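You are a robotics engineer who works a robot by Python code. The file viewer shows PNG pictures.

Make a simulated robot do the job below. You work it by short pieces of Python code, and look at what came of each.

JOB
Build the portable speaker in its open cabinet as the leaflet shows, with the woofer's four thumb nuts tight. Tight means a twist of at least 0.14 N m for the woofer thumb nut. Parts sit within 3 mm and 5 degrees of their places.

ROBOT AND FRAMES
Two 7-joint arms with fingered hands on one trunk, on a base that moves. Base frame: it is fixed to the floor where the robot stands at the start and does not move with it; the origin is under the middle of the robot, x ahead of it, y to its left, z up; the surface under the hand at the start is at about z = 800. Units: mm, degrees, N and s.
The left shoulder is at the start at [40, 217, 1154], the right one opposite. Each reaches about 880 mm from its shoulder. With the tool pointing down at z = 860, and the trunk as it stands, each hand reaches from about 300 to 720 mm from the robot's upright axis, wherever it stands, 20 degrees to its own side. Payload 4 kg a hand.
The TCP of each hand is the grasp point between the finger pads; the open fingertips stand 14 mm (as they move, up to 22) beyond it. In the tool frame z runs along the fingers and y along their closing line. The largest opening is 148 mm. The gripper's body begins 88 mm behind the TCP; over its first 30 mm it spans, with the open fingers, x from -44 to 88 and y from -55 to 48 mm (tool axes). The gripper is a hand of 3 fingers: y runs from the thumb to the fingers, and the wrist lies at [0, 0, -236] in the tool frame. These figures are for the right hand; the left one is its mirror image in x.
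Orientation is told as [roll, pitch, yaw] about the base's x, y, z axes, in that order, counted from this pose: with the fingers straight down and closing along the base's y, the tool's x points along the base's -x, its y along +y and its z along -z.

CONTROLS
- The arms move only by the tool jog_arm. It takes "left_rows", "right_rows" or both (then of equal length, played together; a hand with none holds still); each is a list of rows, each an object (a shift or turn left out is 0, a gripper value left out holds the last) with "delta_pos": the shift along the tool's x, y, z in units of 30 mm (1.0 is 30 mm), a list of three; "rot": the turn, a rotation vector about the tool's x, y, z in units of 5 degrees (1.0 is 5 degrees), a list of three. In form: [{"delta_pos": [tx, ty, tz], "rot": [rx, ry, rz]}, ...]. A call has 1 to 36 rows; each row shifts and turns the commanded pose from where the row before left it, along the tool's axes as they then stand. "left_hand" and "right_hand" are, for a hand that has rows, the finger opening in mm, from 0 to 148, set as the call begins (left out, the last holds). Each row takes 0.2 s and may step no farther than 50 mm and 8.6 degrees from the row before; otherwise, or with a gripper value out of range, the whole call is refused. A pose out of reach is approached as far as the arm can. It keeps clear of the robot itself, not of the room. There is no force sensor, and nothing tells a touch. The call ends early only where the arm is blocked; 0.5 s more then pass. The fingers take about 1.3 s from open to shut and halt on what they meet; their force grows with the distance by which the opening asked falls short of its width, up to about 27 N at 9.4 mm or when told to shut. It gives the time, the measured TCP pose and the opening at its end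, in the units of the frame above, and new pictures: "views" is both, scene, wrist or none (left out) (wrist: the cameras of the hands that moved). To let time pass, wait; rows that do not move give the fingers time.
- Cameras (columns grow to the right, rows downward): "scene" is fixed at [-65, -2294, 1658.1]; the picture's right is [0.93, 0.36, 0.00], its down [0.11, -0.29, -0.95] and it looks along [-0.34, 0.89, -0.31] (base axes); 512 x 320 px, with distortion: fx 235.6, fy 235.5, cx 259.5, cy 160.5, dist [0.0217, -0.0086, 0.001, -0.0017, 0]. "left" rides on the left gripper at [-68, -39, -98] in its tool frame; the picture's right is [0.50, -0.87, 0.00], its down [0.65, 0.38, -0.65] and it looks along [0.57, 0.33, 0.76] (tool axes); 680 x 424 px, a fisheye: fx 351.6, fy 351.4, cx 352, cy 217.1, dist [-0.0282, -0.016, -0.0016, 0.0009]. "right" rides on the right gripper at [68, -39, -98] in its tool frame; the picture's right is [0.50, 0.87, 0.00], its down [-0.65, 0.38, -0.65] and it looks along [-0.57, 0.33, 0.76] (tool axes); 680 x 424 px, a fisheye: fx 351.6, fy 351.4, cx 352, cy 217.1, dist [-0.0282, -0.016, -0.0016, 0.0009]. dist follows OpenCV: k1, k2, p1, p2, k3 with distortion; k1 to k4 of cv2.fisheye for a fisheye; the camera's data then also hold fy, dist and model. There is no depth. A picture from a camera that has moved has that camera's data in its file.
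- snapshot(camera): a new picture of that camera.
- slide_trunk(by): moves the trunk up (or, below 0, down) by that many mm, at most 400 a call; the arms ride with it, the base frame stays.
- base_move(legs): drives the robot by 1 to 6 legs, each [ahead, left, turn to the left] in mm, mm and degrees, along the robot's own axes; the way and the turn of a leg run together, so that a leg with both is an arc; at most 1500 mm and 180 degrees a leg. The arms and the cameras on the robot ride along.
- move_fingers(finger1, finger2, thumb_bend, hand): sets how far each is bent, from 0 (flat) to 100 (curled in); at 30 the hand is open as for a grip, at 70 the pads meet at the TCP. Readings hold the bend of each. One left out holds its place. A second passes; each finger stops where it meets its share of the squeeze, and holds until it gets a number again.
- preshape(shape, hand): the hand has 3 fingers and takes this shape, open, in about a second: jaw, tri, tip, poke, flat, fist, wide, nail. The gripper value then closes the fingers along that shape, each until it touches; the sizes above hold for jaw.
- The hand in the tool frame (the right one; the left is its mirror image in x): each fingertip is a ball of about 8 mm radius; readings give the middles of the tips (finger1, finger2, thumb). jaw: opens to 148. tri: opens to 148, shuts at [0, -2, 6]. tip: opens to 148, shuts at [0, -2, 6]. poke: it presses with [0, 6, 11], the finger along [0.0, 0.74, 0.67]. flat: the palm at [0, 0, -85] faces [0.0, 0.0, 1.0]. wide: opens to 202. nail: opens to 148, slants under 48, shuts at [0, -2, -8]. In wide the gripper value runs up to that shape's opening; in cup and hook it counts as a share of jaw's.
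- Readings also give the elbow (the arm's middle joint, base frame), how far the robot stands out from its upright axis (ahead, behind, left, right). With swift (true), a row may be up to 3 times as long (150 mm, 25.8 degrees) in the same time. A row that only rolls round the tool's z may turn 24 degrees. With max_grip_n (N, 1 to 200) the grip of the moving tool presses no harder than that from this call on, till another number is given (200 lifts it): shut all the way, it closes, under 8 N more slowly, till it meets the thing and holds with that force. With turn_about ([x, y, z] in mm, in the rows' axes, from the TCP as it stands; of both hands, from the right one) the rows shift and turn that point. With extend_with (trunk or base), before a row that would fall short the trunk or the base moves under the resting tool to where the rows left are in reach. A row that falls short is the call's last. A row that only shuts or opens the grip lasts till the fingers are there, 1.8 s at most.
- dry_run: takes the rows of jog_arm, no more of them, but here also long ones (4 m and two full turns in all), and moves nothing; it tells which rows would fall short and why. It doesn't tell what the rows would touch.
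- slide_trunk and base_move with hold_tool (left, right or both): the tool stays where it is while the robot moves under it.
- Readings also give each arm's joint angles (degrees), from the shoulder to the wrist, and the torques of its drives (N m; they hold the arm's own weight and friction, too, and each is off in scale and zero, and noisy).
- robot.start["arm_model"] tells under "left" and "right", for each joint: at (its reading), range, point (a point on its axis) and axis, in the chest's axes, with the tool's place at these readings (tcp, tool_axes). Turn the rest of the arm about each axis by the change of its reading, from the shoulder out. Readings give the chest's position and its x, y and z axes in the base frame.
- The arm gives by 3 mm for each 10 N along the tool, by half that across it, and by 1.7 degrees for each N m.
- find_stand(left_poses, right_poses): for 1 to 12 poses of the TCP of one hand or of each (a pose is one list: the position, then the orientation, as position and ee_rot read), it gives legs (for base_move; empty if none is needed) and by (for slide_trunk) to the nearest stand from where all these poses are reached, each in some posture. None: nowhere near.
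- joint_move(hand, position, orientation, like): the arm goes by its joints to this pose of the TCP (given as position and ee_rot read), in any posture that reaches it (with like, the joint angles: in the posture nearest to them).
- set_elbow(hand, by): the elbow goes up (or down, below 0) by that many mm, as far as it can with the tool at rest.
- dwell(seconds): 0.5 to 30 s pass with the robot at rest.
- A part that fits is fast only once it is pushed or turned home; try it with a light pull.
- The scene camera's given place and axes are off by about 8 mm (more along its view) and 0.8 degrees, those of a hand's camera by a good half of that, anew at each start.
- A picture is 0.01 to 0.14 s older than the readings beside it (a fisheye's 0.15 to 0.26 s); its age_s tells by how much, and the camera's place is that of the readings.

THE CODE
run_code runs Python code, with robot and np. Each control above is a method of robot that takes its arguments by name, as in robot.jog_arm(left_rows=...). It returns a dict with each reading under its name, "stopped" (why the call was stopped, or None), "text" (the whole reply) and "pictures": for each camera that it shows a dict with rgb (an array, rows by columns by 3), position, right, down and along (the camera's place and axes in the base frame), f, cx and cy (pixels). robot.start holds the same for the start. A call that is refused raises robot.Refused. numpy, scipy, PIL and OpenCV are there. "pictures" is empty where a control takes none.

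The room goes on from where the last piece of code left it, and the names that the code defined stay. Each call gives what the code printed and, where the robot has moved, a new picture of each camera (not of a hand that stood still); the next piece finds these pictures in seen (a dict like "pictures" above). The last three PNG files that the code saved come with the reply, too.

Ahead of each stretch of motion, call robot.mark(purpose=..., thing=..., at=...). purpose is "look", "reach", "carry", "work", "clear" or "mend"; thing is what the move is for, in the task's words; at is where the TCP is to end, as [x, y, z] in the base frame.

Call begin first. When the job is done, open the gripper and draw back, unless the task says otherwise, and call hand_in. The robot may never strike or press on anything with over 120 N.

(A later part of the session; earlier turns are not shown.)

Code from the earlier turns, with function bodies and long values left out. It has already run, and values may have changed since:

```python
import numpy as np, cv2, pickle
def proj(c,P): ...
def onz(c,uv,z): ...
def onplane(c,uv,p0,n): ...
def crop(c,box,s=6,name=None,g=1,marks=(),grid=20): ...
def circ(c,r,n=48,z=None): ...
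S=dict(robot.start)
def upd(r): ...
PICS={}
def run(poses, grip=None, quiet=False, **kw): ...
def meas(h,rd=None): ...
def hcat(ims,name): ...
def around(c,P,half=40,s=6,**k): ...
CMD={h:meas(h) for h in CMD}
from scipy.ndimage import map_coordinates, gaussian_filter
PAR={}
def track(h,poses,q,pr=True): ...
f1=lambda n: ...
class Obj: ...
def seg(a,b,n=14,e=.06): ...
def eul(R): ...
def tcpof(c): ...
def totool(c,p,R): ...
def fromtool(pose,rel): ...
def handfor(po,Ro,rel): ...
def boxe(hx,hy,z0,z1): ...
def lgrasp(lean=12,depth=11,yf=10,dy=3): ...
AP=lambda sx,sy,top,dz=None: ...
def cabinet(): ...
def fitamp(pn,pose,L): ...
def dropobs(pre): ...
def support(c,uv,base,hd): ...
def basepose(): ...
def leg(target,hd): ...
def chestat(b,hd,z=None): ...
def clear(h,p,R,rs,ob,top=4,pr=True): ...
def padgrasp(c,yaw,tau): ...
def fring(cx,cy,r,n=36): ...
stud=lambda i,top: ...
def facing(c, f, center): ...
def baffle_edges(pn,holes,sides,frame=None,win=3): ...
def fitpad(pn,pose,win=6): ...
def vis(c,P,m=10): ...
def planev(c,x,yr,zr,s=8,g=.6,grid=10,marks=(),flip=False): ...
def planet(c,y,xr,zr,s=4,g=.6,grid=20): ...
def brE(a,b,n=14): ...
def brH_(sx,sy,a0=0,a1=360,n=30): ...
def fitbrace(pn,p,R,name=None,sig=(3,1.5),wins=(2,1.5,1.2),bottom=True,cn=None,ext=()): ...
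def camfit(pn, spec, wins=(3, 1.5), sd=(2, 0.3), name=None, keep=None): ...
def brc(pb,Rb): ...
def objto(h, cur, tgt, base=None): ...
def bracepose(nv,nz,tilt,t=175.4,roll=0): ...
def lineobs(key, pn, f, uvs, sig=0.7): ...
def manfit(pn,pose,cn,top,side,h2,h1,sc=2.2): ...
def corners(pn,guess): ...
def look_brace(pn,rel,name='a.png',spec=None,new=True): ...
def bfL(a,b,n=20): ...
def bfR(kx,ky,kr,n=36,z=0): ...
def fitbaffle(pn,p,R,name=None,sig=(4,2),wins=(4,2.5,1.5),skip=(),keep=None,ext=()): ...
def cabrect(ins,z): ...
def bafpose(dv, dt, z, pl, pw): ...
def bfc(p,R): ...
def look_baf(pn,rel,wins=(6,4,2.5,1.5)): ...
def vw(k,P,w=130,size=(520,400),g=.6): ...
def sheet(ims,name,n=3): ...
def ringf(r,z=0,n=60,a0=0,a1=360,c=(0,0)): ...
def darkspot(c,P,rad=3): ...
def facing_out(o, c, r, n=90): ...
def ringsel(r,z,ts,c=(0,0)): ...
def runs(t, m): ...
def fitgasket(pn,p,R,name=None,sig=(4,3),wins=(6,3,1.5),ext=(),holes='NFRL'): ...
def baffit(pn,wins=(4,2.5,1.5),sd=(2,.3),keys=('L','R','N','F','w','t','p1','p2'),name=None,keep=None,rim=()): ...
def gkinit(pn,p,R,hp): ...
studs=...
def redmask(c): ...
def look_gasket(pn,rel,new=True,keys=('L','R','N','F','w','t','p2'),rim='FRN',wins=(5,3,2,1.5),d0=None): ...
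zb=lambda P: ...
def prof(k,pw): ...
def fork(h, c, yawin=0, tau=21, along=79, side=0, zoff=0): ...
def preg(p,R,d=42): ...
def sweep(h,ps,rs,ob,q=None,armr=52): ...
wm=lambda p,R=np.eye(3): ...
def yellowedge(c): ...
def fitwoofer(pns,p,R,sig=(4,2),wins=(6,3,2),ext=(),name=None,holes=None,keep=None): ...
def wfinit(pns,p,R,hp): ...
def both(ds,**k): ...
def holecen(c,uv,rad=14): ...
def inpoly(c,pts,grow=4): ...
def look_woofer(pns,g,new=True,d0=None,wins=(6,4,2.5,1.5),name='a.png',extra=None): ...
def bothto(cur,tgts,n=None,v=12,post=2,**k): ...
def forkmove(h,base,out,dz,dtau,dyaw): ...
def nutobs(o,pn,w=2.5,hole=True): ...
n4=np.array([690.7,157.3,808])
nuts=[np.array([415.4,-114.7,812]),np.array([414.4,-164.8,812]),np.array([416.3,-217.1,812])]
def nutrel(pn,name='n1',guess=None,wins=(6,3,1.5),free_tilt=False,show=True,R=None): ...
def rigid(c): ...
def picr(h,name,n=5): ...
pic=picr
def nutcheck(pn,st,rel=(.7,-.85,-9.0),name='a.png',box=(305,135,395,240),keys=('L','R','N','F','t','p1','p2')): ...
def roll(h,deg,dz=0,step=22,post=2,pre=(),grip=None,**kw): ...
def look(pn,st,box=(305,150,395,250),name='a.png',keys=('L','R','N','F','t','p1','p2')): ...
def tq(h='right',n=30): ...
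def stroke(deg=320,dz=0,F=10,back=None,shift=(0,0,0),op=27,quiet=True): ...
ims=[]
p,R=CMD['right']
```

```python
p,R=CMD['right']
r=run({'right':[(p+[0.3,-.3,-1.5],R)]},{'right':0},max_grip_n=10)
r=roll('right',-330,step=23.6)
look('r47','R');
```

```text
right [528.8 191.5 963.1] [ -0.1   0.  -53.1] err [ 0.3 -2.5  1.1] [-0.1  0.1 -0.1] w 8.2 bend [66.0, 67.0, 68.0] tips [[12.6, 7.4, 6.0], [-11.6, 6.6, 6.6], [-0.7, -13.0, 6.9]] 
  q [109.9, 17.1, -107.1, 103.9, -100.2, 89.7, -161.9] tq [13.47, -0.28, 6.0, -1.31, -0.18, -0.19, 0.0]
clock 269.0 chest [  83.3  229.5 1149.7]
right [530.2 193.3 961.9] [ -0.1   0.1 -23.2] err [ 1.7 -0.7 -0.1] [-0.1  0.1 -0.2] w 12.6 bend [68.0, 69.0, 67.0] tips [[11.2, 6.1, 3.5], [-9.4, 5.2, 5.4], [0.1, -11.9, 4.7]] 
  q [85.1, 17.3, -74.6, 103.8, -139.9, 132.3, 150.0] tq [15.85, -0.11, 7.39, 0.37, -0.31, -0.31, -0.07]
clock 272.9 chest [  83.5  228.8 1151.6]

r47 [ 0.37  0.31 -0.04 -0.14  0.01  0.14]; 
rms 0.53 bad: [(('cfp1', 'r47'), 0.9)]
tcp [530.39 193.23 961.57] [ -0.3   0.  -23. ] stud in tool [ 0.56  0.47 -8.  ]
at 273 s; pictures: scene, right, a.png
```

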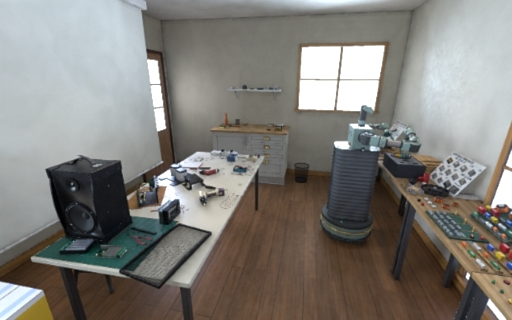

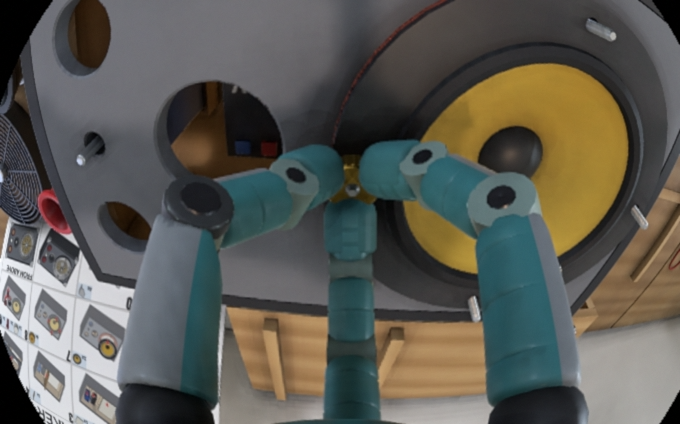

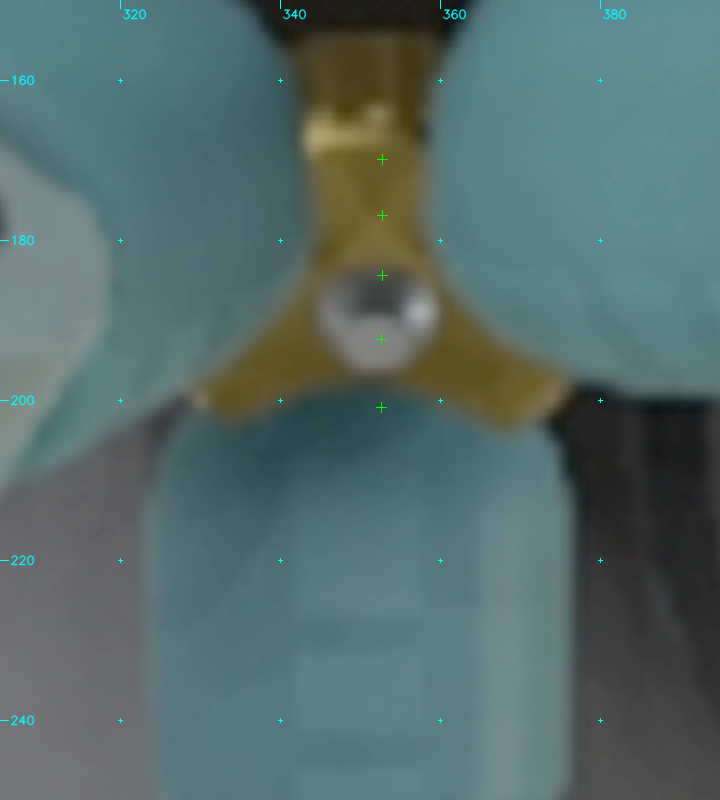

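```python
def prot(pn,st,pr=True):
    c=PICS[pn]; p,R=c['tcp']; cam=c['position']
    u0,v0=proj(c,np.array([p[0],p[1],959.]))
    a=gaussian_filter(c['rgb'].astype(float),(.4,.4,0)); y=(a[...,0]+a[...,1])/2; rat=a[...,2]/(y+1)
    us=np.arange(u0-14,u0+14,.2); vs=np.arange(v0-22,v0+16,.1)
    U,V=np.meshgrid(us,vs); M=map_coordinates(rat,[V,U],order=1)
    from scipy.ndimage import label
    lab,n=label(M>.72); best=None
    for i in range(1,n+1):
        m=lab==i
        if m[0].any() or m[-1].any() or m[:,0].any() or m[:,-1].any(): continue
        if best is None or m.sum()>best.sum(): best=m
    if best is None: print('no stud blob'); return None
    uc=U[best].mean(); col=best[:,np.abs(us-uc)<1.2]; v1=np.mean([vs[k].min() for k in col.T]); v2=np.mean([vs[k].max() for k in col.T])
    d=(cam-p)[:2]; d=np.r_[d/np.linalg.norm(d),0]
    far=onz(c,(uc,v2),960.6); ax=far+1.5*d
    near=onplane(c,(uc,v1),ax+2.5*d,d)
    out=960.6-near[2]
    if pr: print(pn,'stand-out %.2f'%out,'stud in tool',(R.T@(ax-p))[:2].round(1),'W off',(ax-p)[:2].round(1))
    return out,(ax-p)[:2]
for k in('r41','r42','r43','r44','r45','r46','r47'): prot(k,'R')
PN=[48]
def nxt(): 
    PN[0]+=1; return 'r%d'%(PN[0]-1)
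def windback(deg=330,op=26,st='R'):
    p,R=CMD['right']
    r=roll('right',deg,step=23.6,pre=[(p,R)]*2,post=1,grip=op,quiet=True)
    pn=nxt(); pic('right',pn); return prot(pn,st)
def turn(deg=330,F=5,shift=(0,0,0),step=23.6,post=0):
    p,R=CMD['right']
    r=run({'right':[(p+np.array(shift,float),R)]},{'right':0},max_grip_n=F,quiet=True)
    if np.any(shift): r=run({'right':[CMD['right']]},{'right':0},max_grip_n=F,quiet=True)
    w0=S['right_grip_width']
    r=roll('right',-deg,step=step,post=post,quiet=True)
    print('  w',w0,S['right_grip_width'],'tips',S['right_fingertips'],'tq',S['right_joint torques'],'tcp',meas('right')[0].round(1),S['clock'])
windback(); turn(shift=(0,0,.6)); windback()
```

```text
r41 stand-out -0.69 stud in tool [0.6 0.5] W off [0.  0.8]
r42 stand-out 1.23 stud in tool [-0.6  0.6] W off [0.8 0.5]
r43 stand-out 1.58 stud in tool [0.2 0. ] W off [-0.2  0.1]
r44 stand-out 1.46 stud in tool [ 0.2 -0. ] W off [-0.1  0.1]
r45 stand-out 1.31 stud in tool [0.2 0.2] W off [0.  0.2]
r46 stand-out 1.47 stud in tool [0.3 1.1] W off [0.7 0.9]
r47 stand-out 2.23 stud in tool [0.2 0.8] W off [0.1 0.9]
r48 stand-out 2.05 stud in tool [ 0.6 -0.2] W off [-0.5  0.4]
  w 15.7 15.6 tips [[12.6, 8.5, 5.3], [-11.0, 7.3, 5.7], [-0.2, -13.4, 5.0]] tq [13.98, 1.29, 5.46, -0.31, -0.49, 0.19, 0.0] tcp [531.5 192.4 964.5] 283.2
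r49 stand-out 2.80 stud in tool [0.2 0. ] W off [-0.1  0.2]
at 288 s; pictures: scene, right
```

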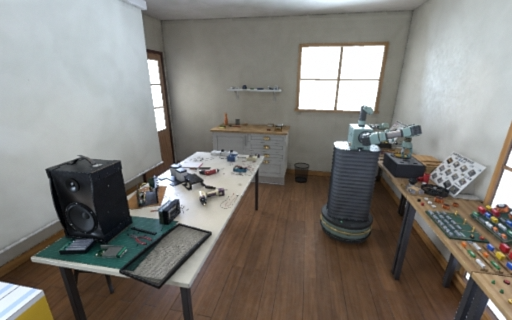

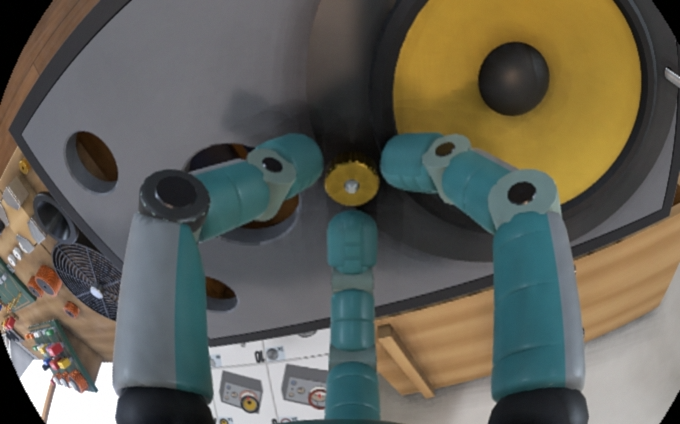

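```python
last=2.8
for i in range(3):
    turn(shift=(0,0,-.7 if i<2 else -.3)); o=windback()
    if o is None or o[0]-last<.45: break
    last=o[0]
crop(PICS['r%d'%(PN[0]-1)],(305,130,395,230),8,name='a.png',g=.6); print(CMD['right'][0],meas('right')[0])
```

```text
w 14.3 12.1 tips [[14.1, -0.4, 5.0], [-7.9, 8.7, 3.6], [0.2, -8.2, 3.2]] tq [9.19, -1.21, 3.38, 0.22, -0.15, -0.34, 0.21] tcp [530.  194.  968.4] 292.8
r50 stand-out 3.25 stud in tool [2.5 0.4] W off [-1.2  2.2]
[528.5 194.  961.9] [530.48576579 192.22344367 962.9       ]
at 297 s; pictures: scene, a.png
```

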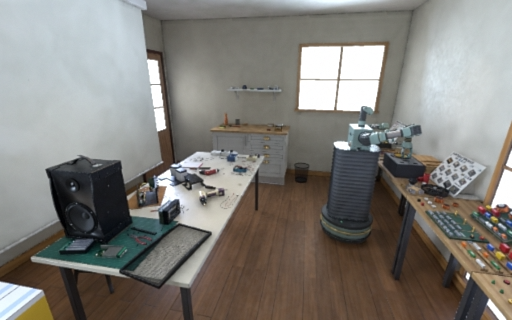

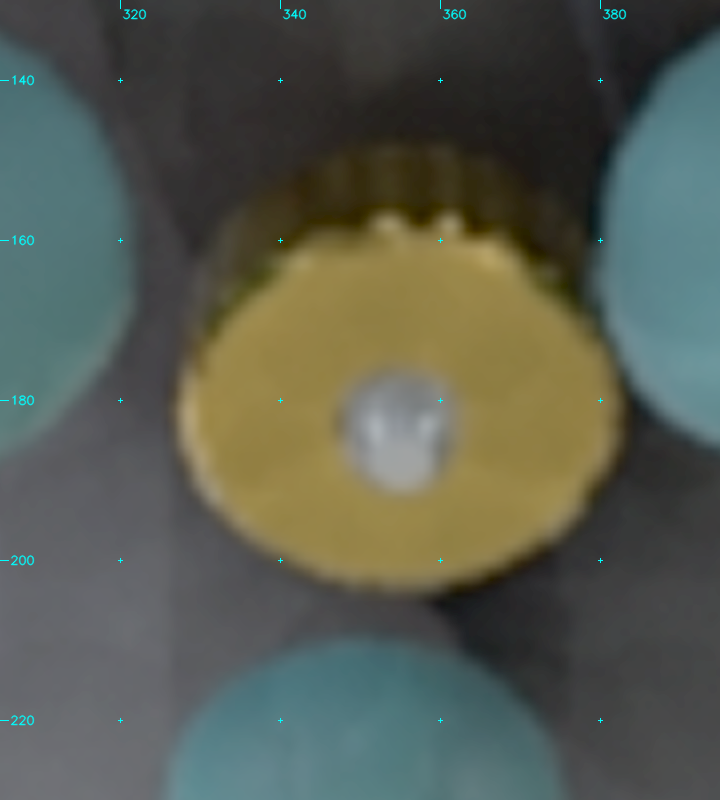

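```python
p,R=CMD['right']
r=roll('right',-42,step=21,post=0,quiet=True)
p,R=CMD['right']
r=run({'right':[(p+[-.3,.8,-1.8],R)]*3})
pn=nxt(); pic('right',pn); prot(pn,'R'); look(pn,'R',box=(305,130,395,230));
```

```text
right [529.5 191.9 961.1] [  0.2  -0.1 -95.1] err [ 1.3 -2.9  1. ] [-0.1 -0.2 -0.1] w 26.6 bend [64.0, 63.0, 63.0] tips [[18.3, 10.7, 5.1], [-18.8, 10.2, 6.5], [-0.5, -20.9, 5.9]] 
  q [108.3, 17.6, -105.2, 104.1, -102.7, 91.9, -120.0] tq [13.03, -0.69, 6.7, -0.2, 0.08, -0.22, -0.08]
clock 299.2 chest [  82.8  229.  1149.4]
r51 stand-out 3.46 stud in tool [ 1.2 -0.9] W off [-0.8  1.3]

r51 [ 1.02  1.09  0.36 -0.03  0.13  0.21]; 
rms 0.31 bad: []
tcp [530.62 192.85 961.4 ] [  0.1  -0.1 -94.9] stud in tool [ 1.   -0.62 -8.  ]
at 299 s; pictures: scene, right, a.png
```

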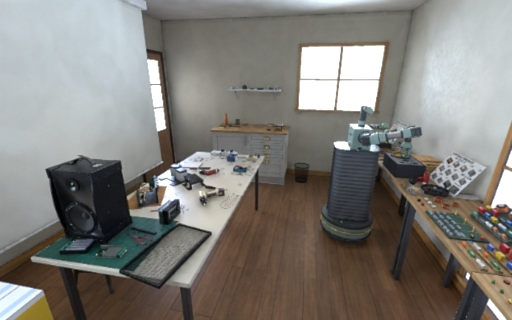

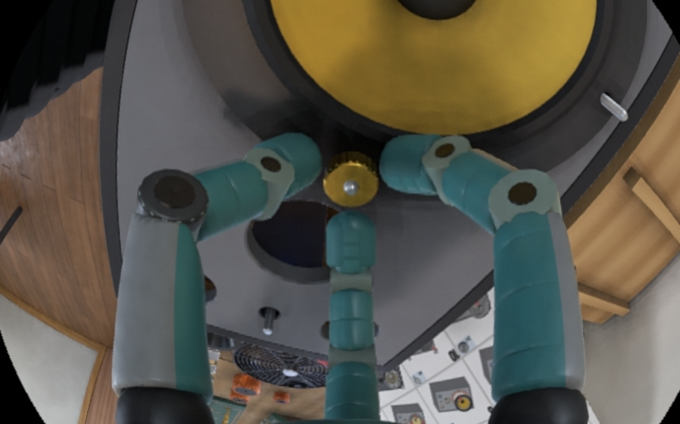

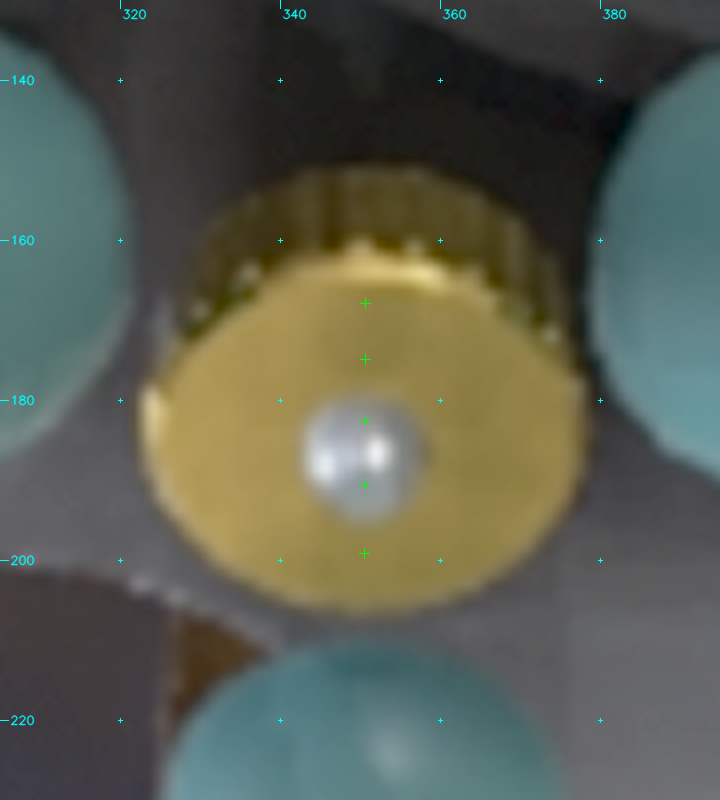

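```python
p,R=CMD['right']
r=run({'right':[(p+[-.3,.6,-.5],R)]},{'right':0},max_grip_n=5,quiet=True)
r=run({'right':[CMD['right']]},{'right':0},max_grip_n=5)
ks=[nxt()]; pic('right',ks[-1])
for a in(22,38):
    r=roll('right',-a,step=11); ks.append(nxt()); pic('right',ks[-1])
sheet([crop(PICS[k],(321,140,381,215),8,g=.6,grid=10) for k in ks],'b.png',3)
```

```text
right [529.8 192.8 960.9] [  0.2  -0.2 -95. ] err [ 1.9 -2.6  1.3] [-0.2 -0.2  0. ] w 5.3 bend [67.0, 68.0, 68.0] tips [[8.4, 8.7, 6.8], [-9.0, 3.4, 5.7], [0.1, -12.3, 6.4]] 
  q [108.3, 17.4, -105.2, 103.9, -102.6, 92.0, -120.2] tq [12.15, -1.12, 6.1, -0.4, -0.21, -0.5, -0.03]
clock 301.6 chest [  83.1  228.7 1149. ]
right [529.  195.8 961.2] [  -0.2   -0.3 -117.3] err [1.1 0.4 1.6] [-0.2  0.3 -0.3] w 5.6 bend [68.0, 67.0, 69.0] tips [[9.8, 6.0, 6.0], [-11.1, 6.5, 6.7], [0.2, -11.2, 5.8]] 
  q [107.3, 17.5, -103.9, 103.7, -103.7, 93.5, -98.3] tq [14.11, -0.32, 6.04, -1.07, 0.03, 0.02, -0.04]
clock 302.9 chest [  83.6  229.5 1149. ]
right [528.3 195.3 961.5] [   0.4   -0.2 -155.1] err [ 0.4 -0.1  1.9] [-0.4  0.  -0.1] w 7.4 bend [67.0, 68.0, 68.0] tips [[12.6, 5.1, 6.8], [-10.8, 4.1, 6.1], [0.1, -11.1, 6.4]] 
  q [105.8, 17.7, -101.7, 103.8, -106.2, 96.4, -61.0] tq [12.29, 0.25, 4.41, -1.07, -0.56, -0.35, 0.0]
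clock 304.7 chest [  83.1  229.5 1148.9]
at 305 s; pictures: scene, right, b.png
```

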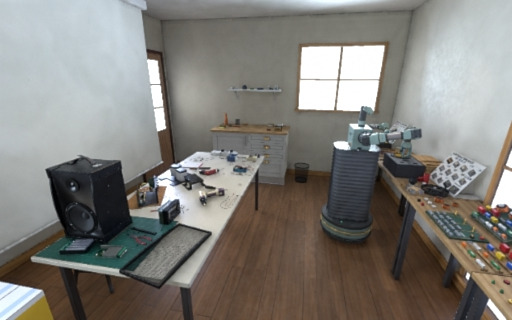

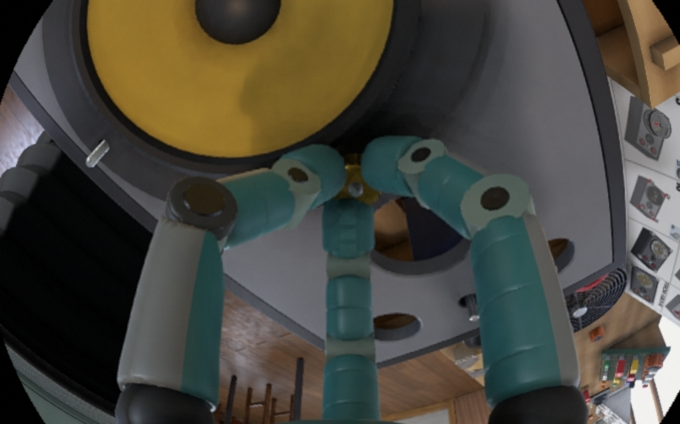

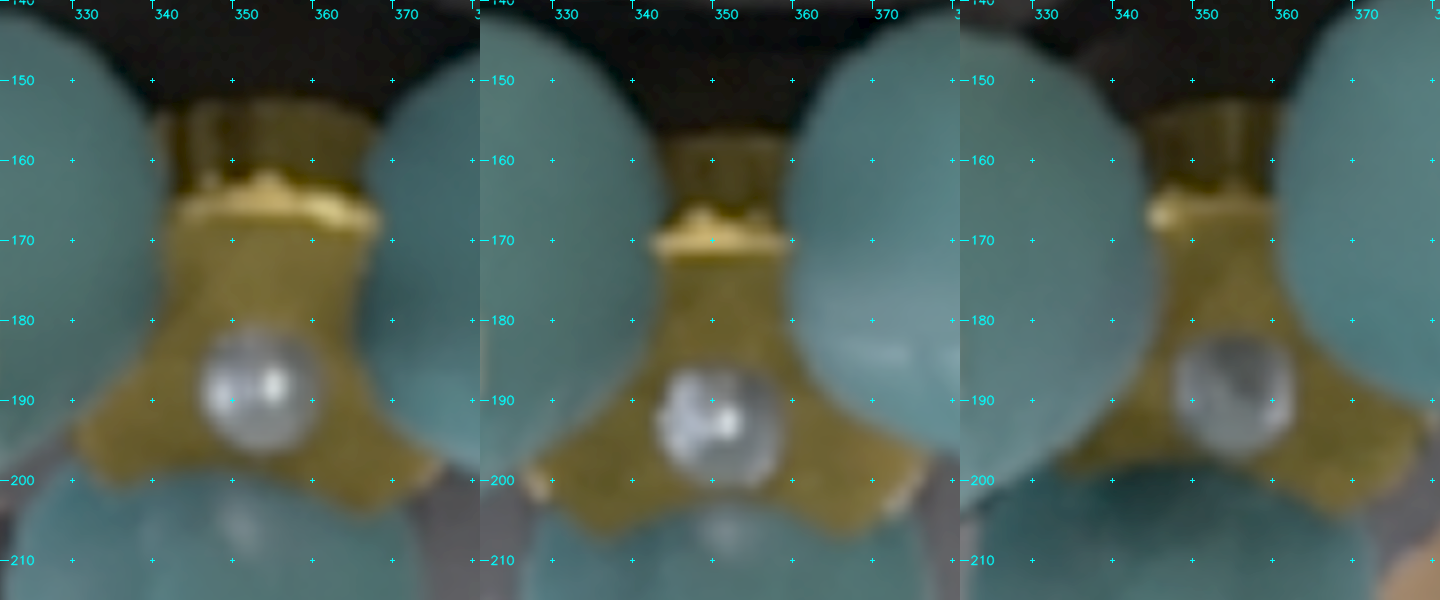

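```python
p,R=CMD['right']
r=run({'right':[(p,R)]*2},{'right':27},quiet=True)
r=roll('right',102,dz=5.5,step=21,post=0,swift=True,quiet=True)
r=upd(robot.preshape(shape='nail',hand='right'))
p,R=CMD['right']; print(p)
tg=np.array([528.4,194.6,948.3])
r=run({'right':[(p,R)]*5+[(p+(tg-p)*s,R) for s in(.35,.7,1,1,1)]},{'right':27})
pn=nxt(); pic('right',pn); prot(pn,'R'); look(pn,'R',box=(305,150,395,250));
```

```text
[527.9 195.4 965.1]
right [529.6 193.7 948.8] [ -0.3  -0.3 -53.3] err [ 1.2 -0.9  0.5] [-0.4  0.1 -0.3] w 26.4 bend [68.0, 68.0, 56.0] tips [[19.4, 11.4, -7.9], [-18.2, 11.1, -8.8], [0.1, -20.8, -7.4]] 
  q [109.1, 16.7, -108.5, 104.1, -100.7, 88.0, -160.6] tq [13.45, 0.47, 6.17, -0.97, -0.08, -0.13, 0.06]
clock 312.6 chest [  83.5  228.4 1149.2]
r55 stand-out 3.25 stud in tool [1.6 0.4] W off [-0.6  1.6]

r55 [ 0.51  0.2   1.   -0.03  0.09  0.06]; 
rms 0.6 bad: [(('cfF', 'r55'), 0.8)]
tcp [529.95 193.2  950.05] [ -0.4  -0.2 -53.2] stud in tool [ 0.47  0.48 -8.  ]
at 313 s; pictures: scene, right, a.png
```

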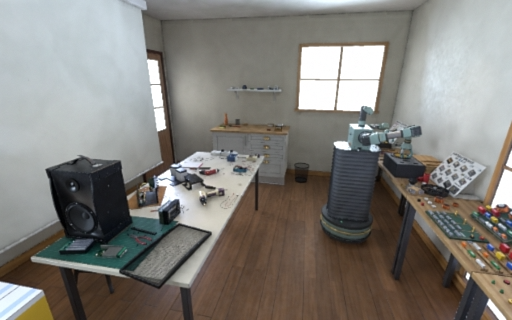

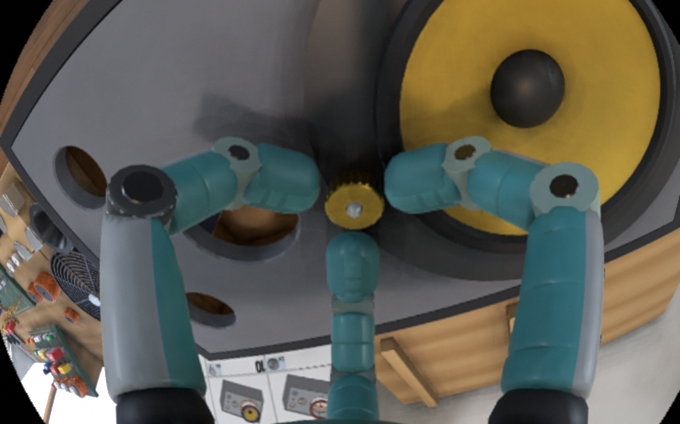

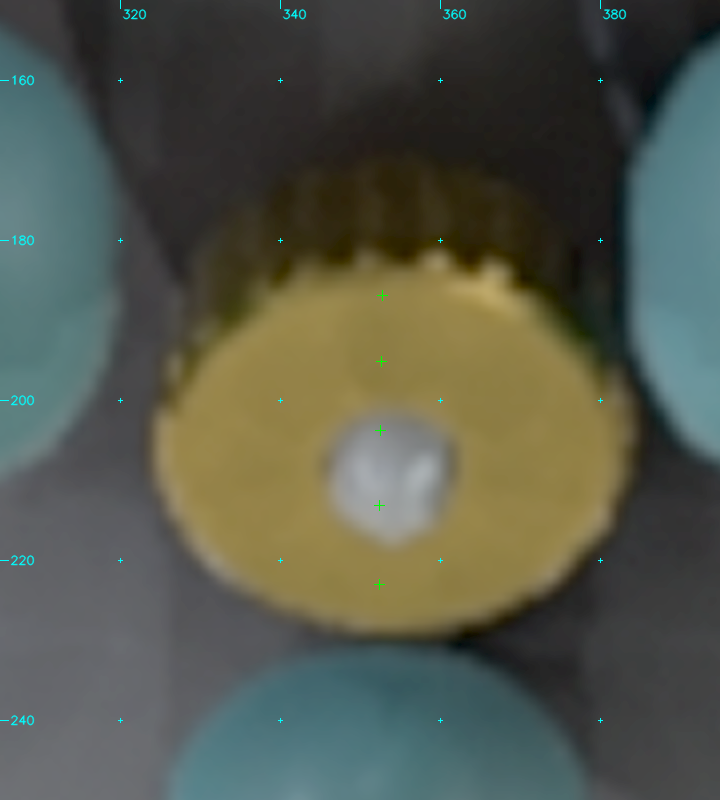

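```python
turn(F=6,shift=(0,.6,0)); o=windback()
crop(PICS['r%d'%(PN[0]-1)],(305,150,395,250),8,name='a.png',g=.6);
```

```text
w 16.5 17.8 tips [[13.0, 7.3, -8.6], [-13.5, 7.1, -10.9], [0.1, -15.1, -8.7]] tq [11.31, -1.29, 4.87, 1.67, 0.16, 0.1, 0.07] tcp [528.6 194.4 951.9] 317.9
r56 stand-out 3.22 stud in tool [ 0.1 -0.1] W off [-0.2  0. ]
at 322 s; pictures: scene, a.png
```

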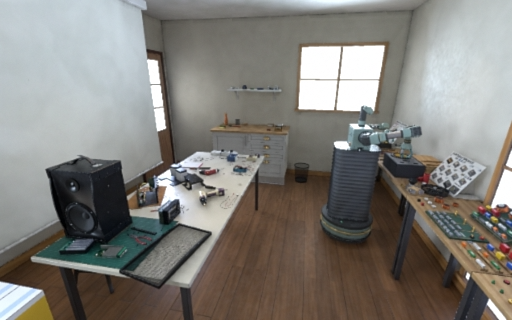

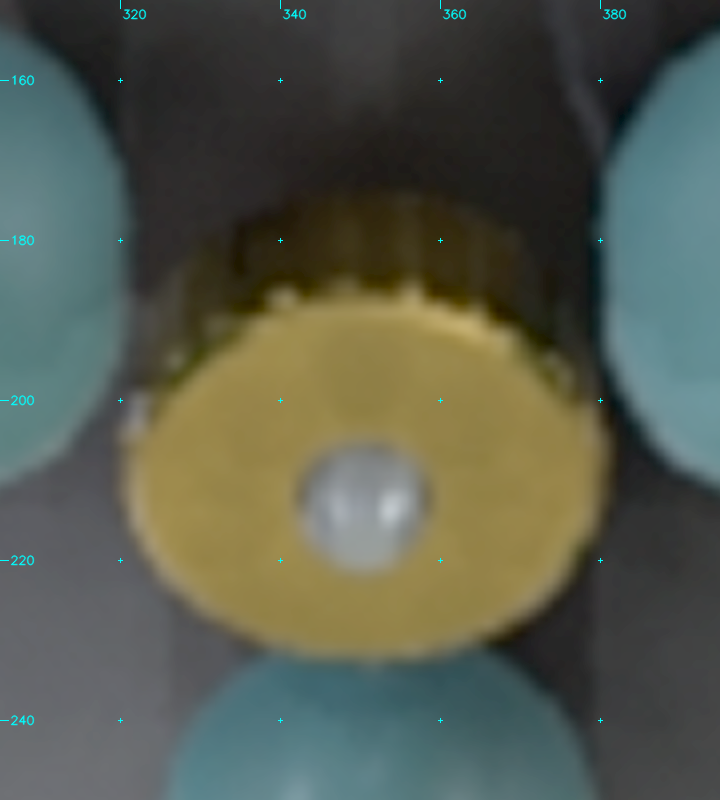

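```python
def tq7(n=3):
    v=[S['right_joint torques'][6]]
    for i in range(n):
        upd(robot.dwell(seconds=.5)); v.append(S['right_joint torques'][6])
    return v
r=run({'right':[CMD['right']]},{'right':0},max_grip_n=15)
ks=[nxt()]; pic('right',ks[-1])
for a in(7.5,15):
    r=roll('right',-a,step=8); ks.append(nxt()); pic('right',ks[-1])
print(tq7(3))
sheet([crop(PICS[k],(321,160,381,235),8,g=.6,grid=10) for k in ks],'b.png',3)
```

```text
right [529.7 193.2 947.7] [  0.   -0.1 -53.4] err [ 1.3 -2.  -0.6] [-0.1 -0.1 -0.4] w 16.5 bend [72.0, 72.0, 59.0] tips [[13.0, 6.9, -8.8], [-12.4, 8.9, -9.2], [-0.6, -14.8, -9.4]] 
  q [108.7, 16.8, -108.4, 104.2, -101.1, 87.6, -160.0] tq [13.97, 0.67, 6.49, -1.58, -0.14, -0.13, -0.08]
clock 323.6 chest [  83.6  230.4 1149.2]
right [530.  192.9 947.8] [ -0.   -0.1 -60.3] err [ 1.6 -2.3 -0.5] [-0.1 -0.   0.2] w 16.6 bend [72.0, 72.0, 59.0] tips [[13.7, 6.9, -8.6], [-12.4, 8.6, -8.7], [0.4, -16.4, -9.1]] 
  q [108.5, 16.8, -108.1, 104.1, -101.4, 88.1, -153.4] tq [13.65, 0.43, 6.66, -1.53, -0.25, -0.13, 0.14]
clock 324.4 chest [  83.4  230.3 1149.2]
right [530.  193.  948.2] [ -0.2  -0.2 -75.5] err [ 1.6 -2.2 -0.1] [-0.2  0.1 -0. ] w 15.9 bend [72.0, 72.0, 59.0] tips [[14.5, 5.3, -8.5], [-11.0, 10.3, -9.0], [0.4, -16.4, -9.1]] 
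  q [108.0, 16.9, -107.3, 103.9, -102.0, 89.1, -138.6] tq [14.29, 0.56, 6.07, -1.58, -0.33, 0.05, 0.08]
clock 325.4 chest [  83.4  230.7 1149.2]
[0.08, 0.03, 0.07, 0.03]
at 327 s; pictures: scene, right, b.png
```

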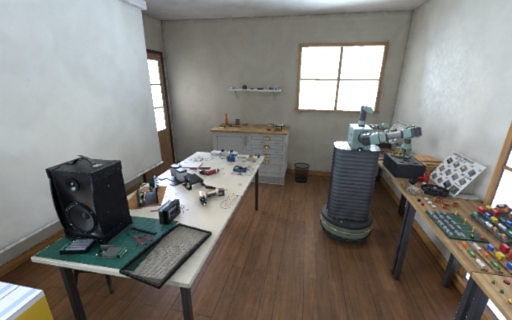

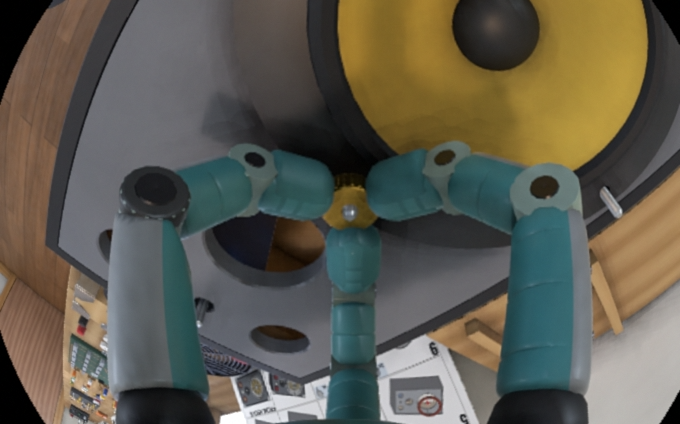

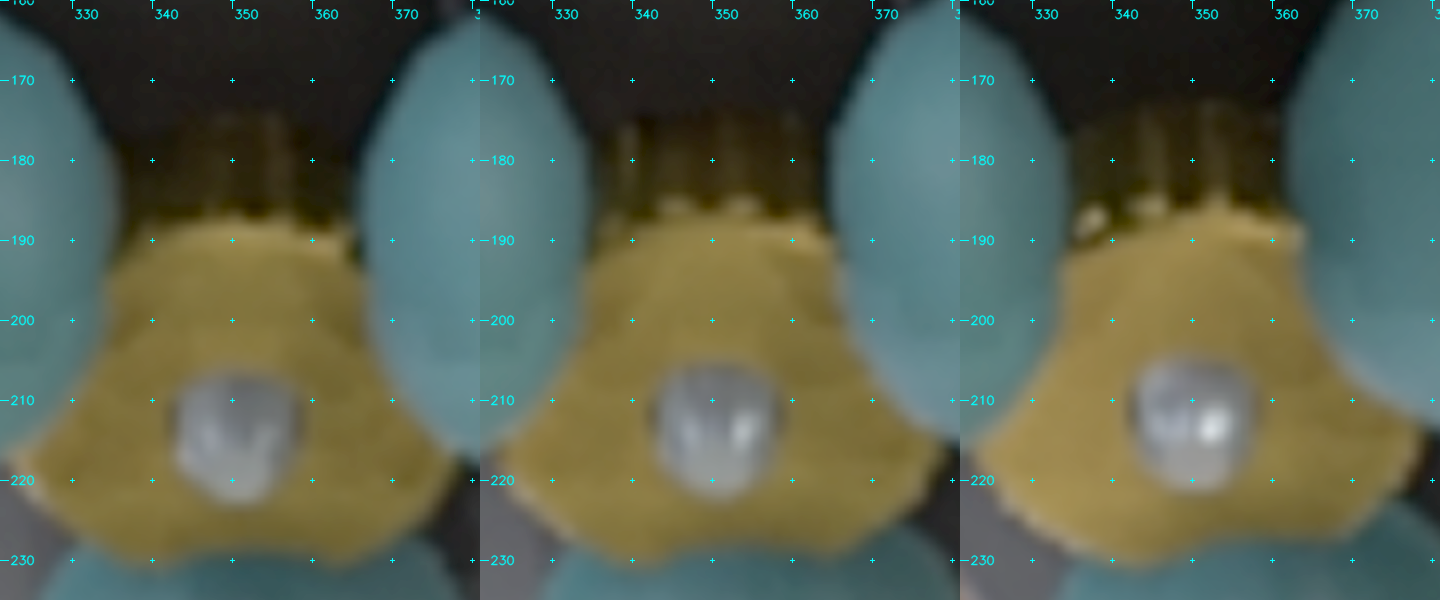

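```python
ks=ks[-1:]
for a in(22.5,22.5):
    r=roll('right',-a,step=8,post=1); ks.append(nxt()); pic('right',ks[-1]); print(tq7(2))
sheet([crop(PICS[k],(321,160,381,235),8,g=.6,grid=10) for k in ks],'b.png',3)
```

```text
right [529.9 195.  949. ] [ -0.2  -0.3 -97.7] err [ 1.5 -0.2  0.7] [-0.3  0.2  0.3] w 16.2 bend [72.0, 72.0, 59.0] tips [[12.8, 6.6, -8.2], [-13.4, 7.5, -8.8], [0.4, -16.4, -9.1]] 
  q [107.2, 17.2, -106.2, 103.9, -103.1, 90.6, -116.6] tq [13.59, 1.14, 6.06, -0.01, 0.31, 0.35, 0.21]
clock 328.1 chest [  83.1  229.3 1150. ]
[0.21, 0.14, 0.17]
right [529.7 194.9 949.3] [   0.    -0.6 -120.4] err [ 1.3 -0.3  1. ] [-0.5  0.3  0.1] w 16.1 bend [72.0, 72.0, 59.0] tips [[14.3, 5.7, -9.2], [-11.6, 7.7, -9.2], [0.4, -16.4, -9.1]] 
  q [106.3, 17.3, -104.9, 103.8, -104.4, 92.3, -94.4] tq [13.19, 0.83, 6.12, -0.77, 0.08, 0.1, 0.2]
clock 330.3 chest [  82.9  229.  1150. ]
[0.2, 0.24, 0.19]
at 331 s; pictures: scene, right, b.png
```

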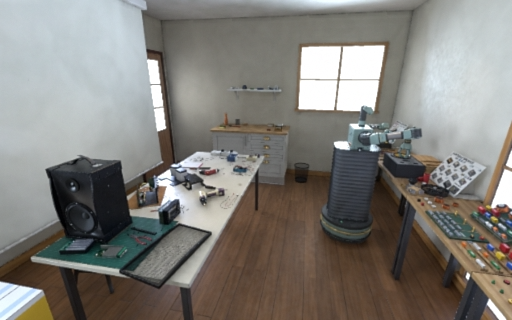

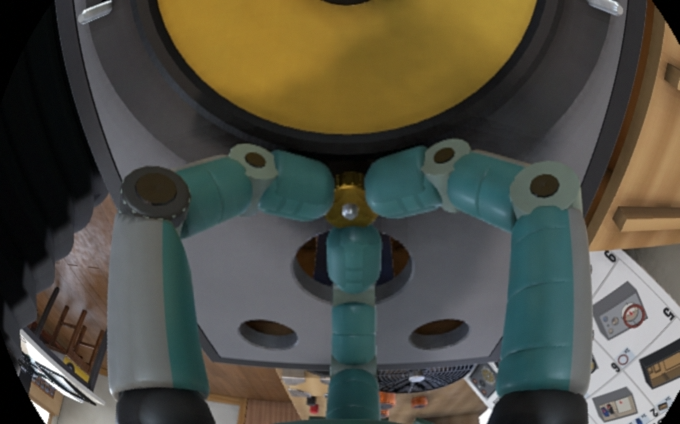

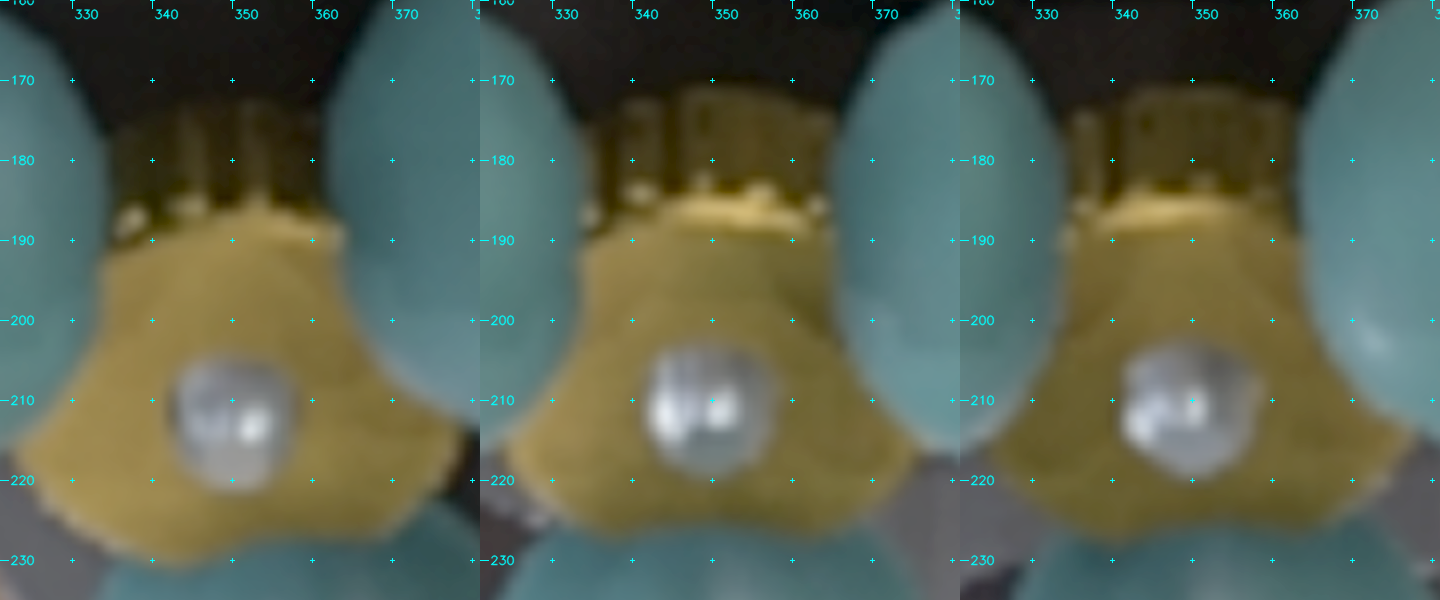

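```python
print({k:round(float(v),1) for k,v in PAR.items() if '.' not in k and '_' not in k})
a=crop(PICS['r31'],(250,60,420,240),5,g=.7); b=crop(PICS['l62'],(270,60,440,240),5,g=.7)
hcat([a,b],'a.png')
ims=[around(PICS[k],P,16,14,g=.6,grid=10)[:440,:440] for k,P in(('r4',n4),('r5',n4),('r3',n4),('r16',nuts[0]),('r16',nuts[2]),('r12',nuts[2]))]
sheet(ims,'b.png',3)
```

```text
{'cx': 530.1, 'cy': 199.8, 'ca': -0.2, 'cW': 119.3, 'cL': 189.1, 'cz': 934.7, 'tz': 802.7, 'wall': 11.4, 'bx': 685.7, 'by': -71.2, 'ba': -0.1, 'bW': 21.1, 'bL': 48.1, 'bz': 850.4, 'ax': 456.3, 'ay': -42.5, 'aa': -6.9, 'aW': 27.6, 'aL': 21.6, 'az': 894.5, 'ash': 936.9, 'p1x': 546.5, 'p1y': -41.6, 'p2x': 625.9, 'p2y': -68.0, 'pz': 868.2, 'pr': 28.2, 'pri': 20.9, 'fz': 811.8, 'ptz': 826.8, 'bpt': -65.8, 'bpW': 53.3, 'bpL': 26.2, 'pw': 4.1, 'apt': -136.6, 'apW': 32.7, 'apL': 26.7, 'dpt': 78.8, 'dpW': 85.0, 'dpL': 75.9, 'dz': 820.1, 'atz': 832.2, 'abz': 911.1, 'fx': 587.2, 'fy': 607.1, 'fa': -0.2, 'fbz': 823.1, 'fL': 177.3, 'fW': 107.5, 'fwx': -75.0, 'fwr': 71.3, 'ftx': 65.8, 'ftr': 30.4, 'fkx': 134.9, 'fkr': 6.4, 'fpy': 58.3, 'fpr': 20.5, 'fsr': 80.9, 'fsh': 24.4, 'dx': 843.1, 'dy': 646.2, 'da': -0.2, 'dW': 69.8, 'dL': 80.2, 'dtz': 819.8, 'brL': 107.2, 'brT': 4.6, 'brH': 110.9, 'brhx': 47.9, 'brhr': 29.5, 'gRo': 90.7, 'gRi': 71.9, 'gHr': 3.3, 'gT': 2.6, 'wR': 91.8, 'wT': 6.9, 'wHr': 2.5, 'wSi': 60.0, 'wSz': 2.0, 'wCi': 60.8, 'wCz': -1.6, 'nR': 9.4, 'nH': 8.7, 'nh': 2.6}
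at 331 s; pictures: a.png, b.png
```

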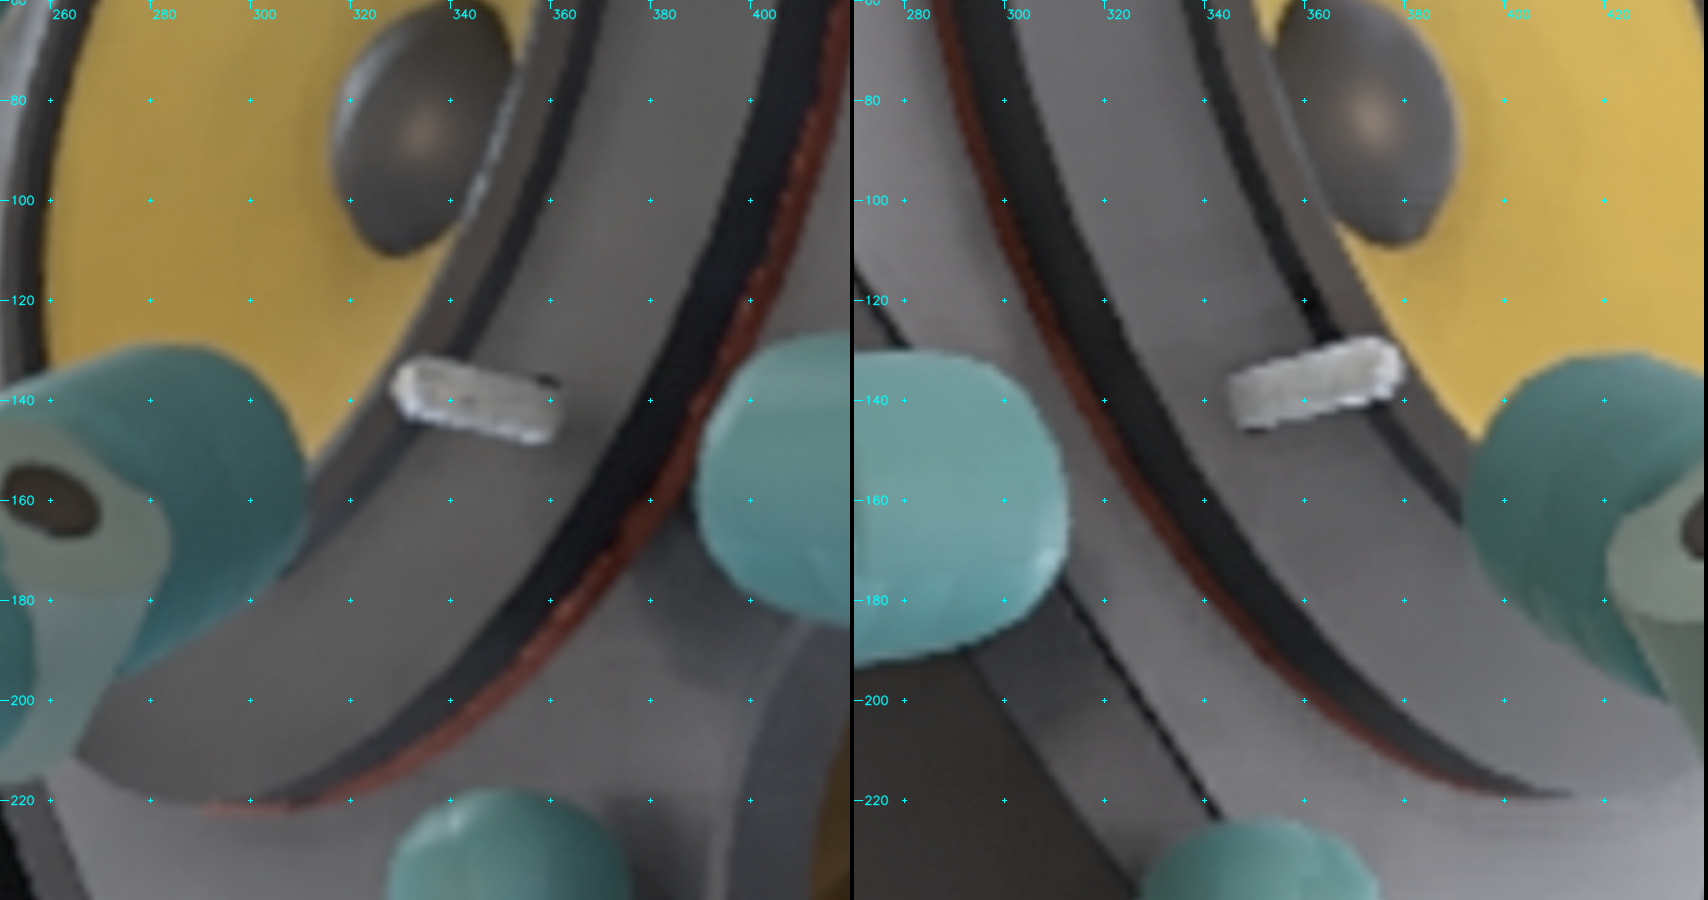

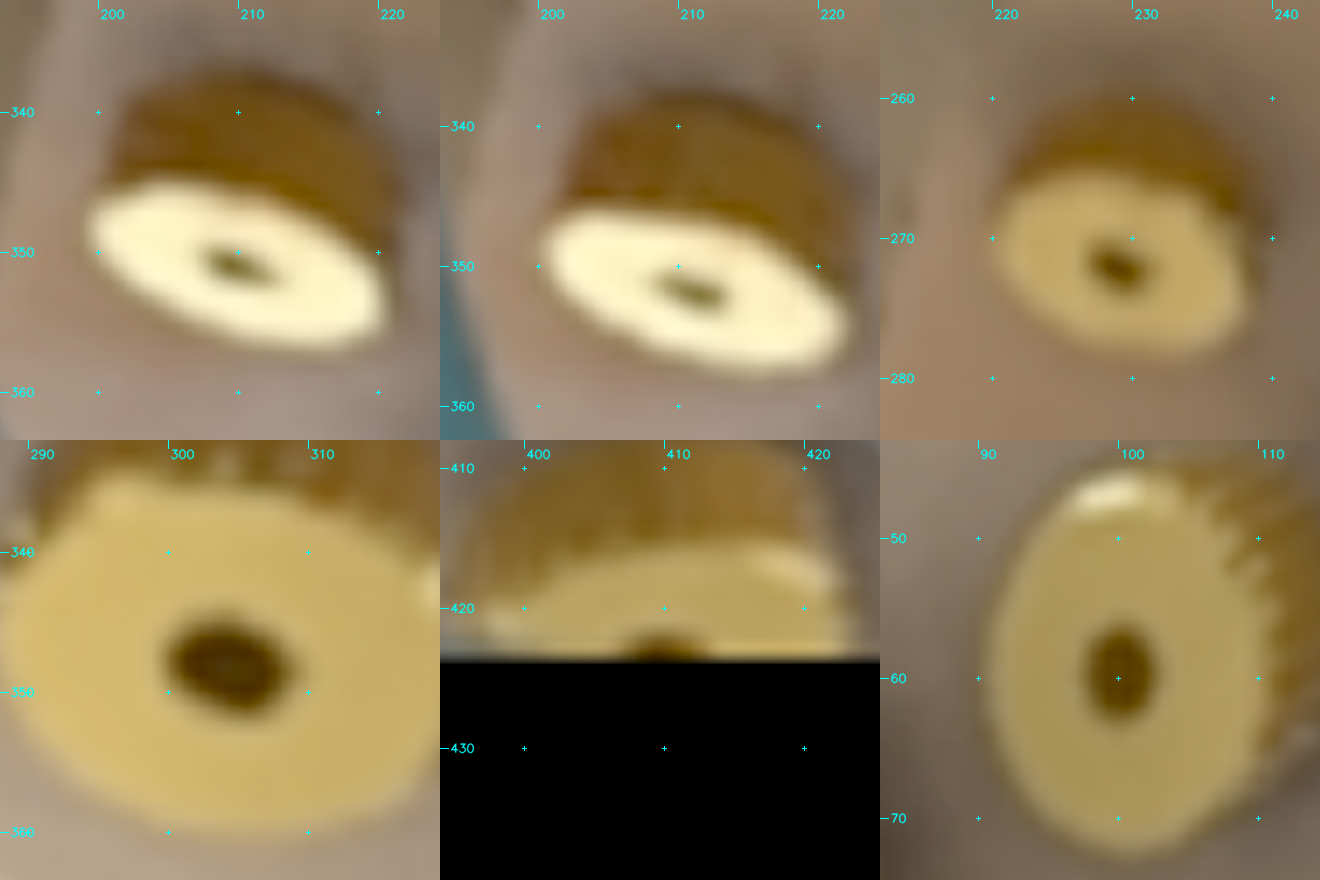

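```python
r=run({'right':[CMD['right']]},{'right':0},max_grip_n=22,quiet=True)
ks=[nxt()]; pic('right',ks[-1])
for a in(15,15):
    r=roll('right',-a,step=8,post=1); ks.append(nxt()); pic('right',ks[-1]); print(tq7(1))
sheet([crop(PICS[k],(321,160,381,235),8,g=.6,grid=10) for k in ks],'b.png',3)
for k in ks: prot(k,'R')
```

```text
right [529.7 195.  949.3] [   0.3   -0.4 -134.9] err [ 1.3 -0.2  1. ] [-0.5  0.1  0.6] w 16.1 bend [72.0, 72.0, 59.0] tips [[13.8, 6.9, -9.4], [-13.1, 8.0, -8.5], [0.4, -16.4, -9.1]] 
  q [105.7, 17.3, -104.0, 103.8, -105.4, 93.3, -80.1] tq [12.89, -1.27, 7.03, -0.96, 0.16, -0.18, 0.33]
clock 332.9 chest [  83.2  227.2 1150.2]
[0.33, 0.24]
right [530.9 192.9 949. ] [   0.1   -0.1 -150.3] err [ 2.5 -2.3  0.7] [-0.1  0.   0.2] w 16.1 bend [72.0, 72.0, 59.0] tips [[12.7, 7.4, -9.9], [-11.8, 10.1, -8.8], [0.4, -16.4, -9.1]] 
  q [103.9, 18.0, -101.5, 104.1, -108.0, 95.9, -65.2] tq [12.52, -0.42, 6.6, 0.43, 0.45, -0.02, 0.22]
clock 334.4 chest [  83.6  227.1 1150.6]
[0.22, 0.25]
r62 stand-out 3.52 stud in tool [-0.3 -0.2] W off [-0.3 -0.1]
r63 stand-out 3.41 stud in tool [-0.1 -0.2] W off [-0.2  0.2]
r64 stand-out 3.34 stud in tool [-0.2 -0.3] W off [-0.3  0.2]
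at 335 s; pictures: scene, right, b.png
```

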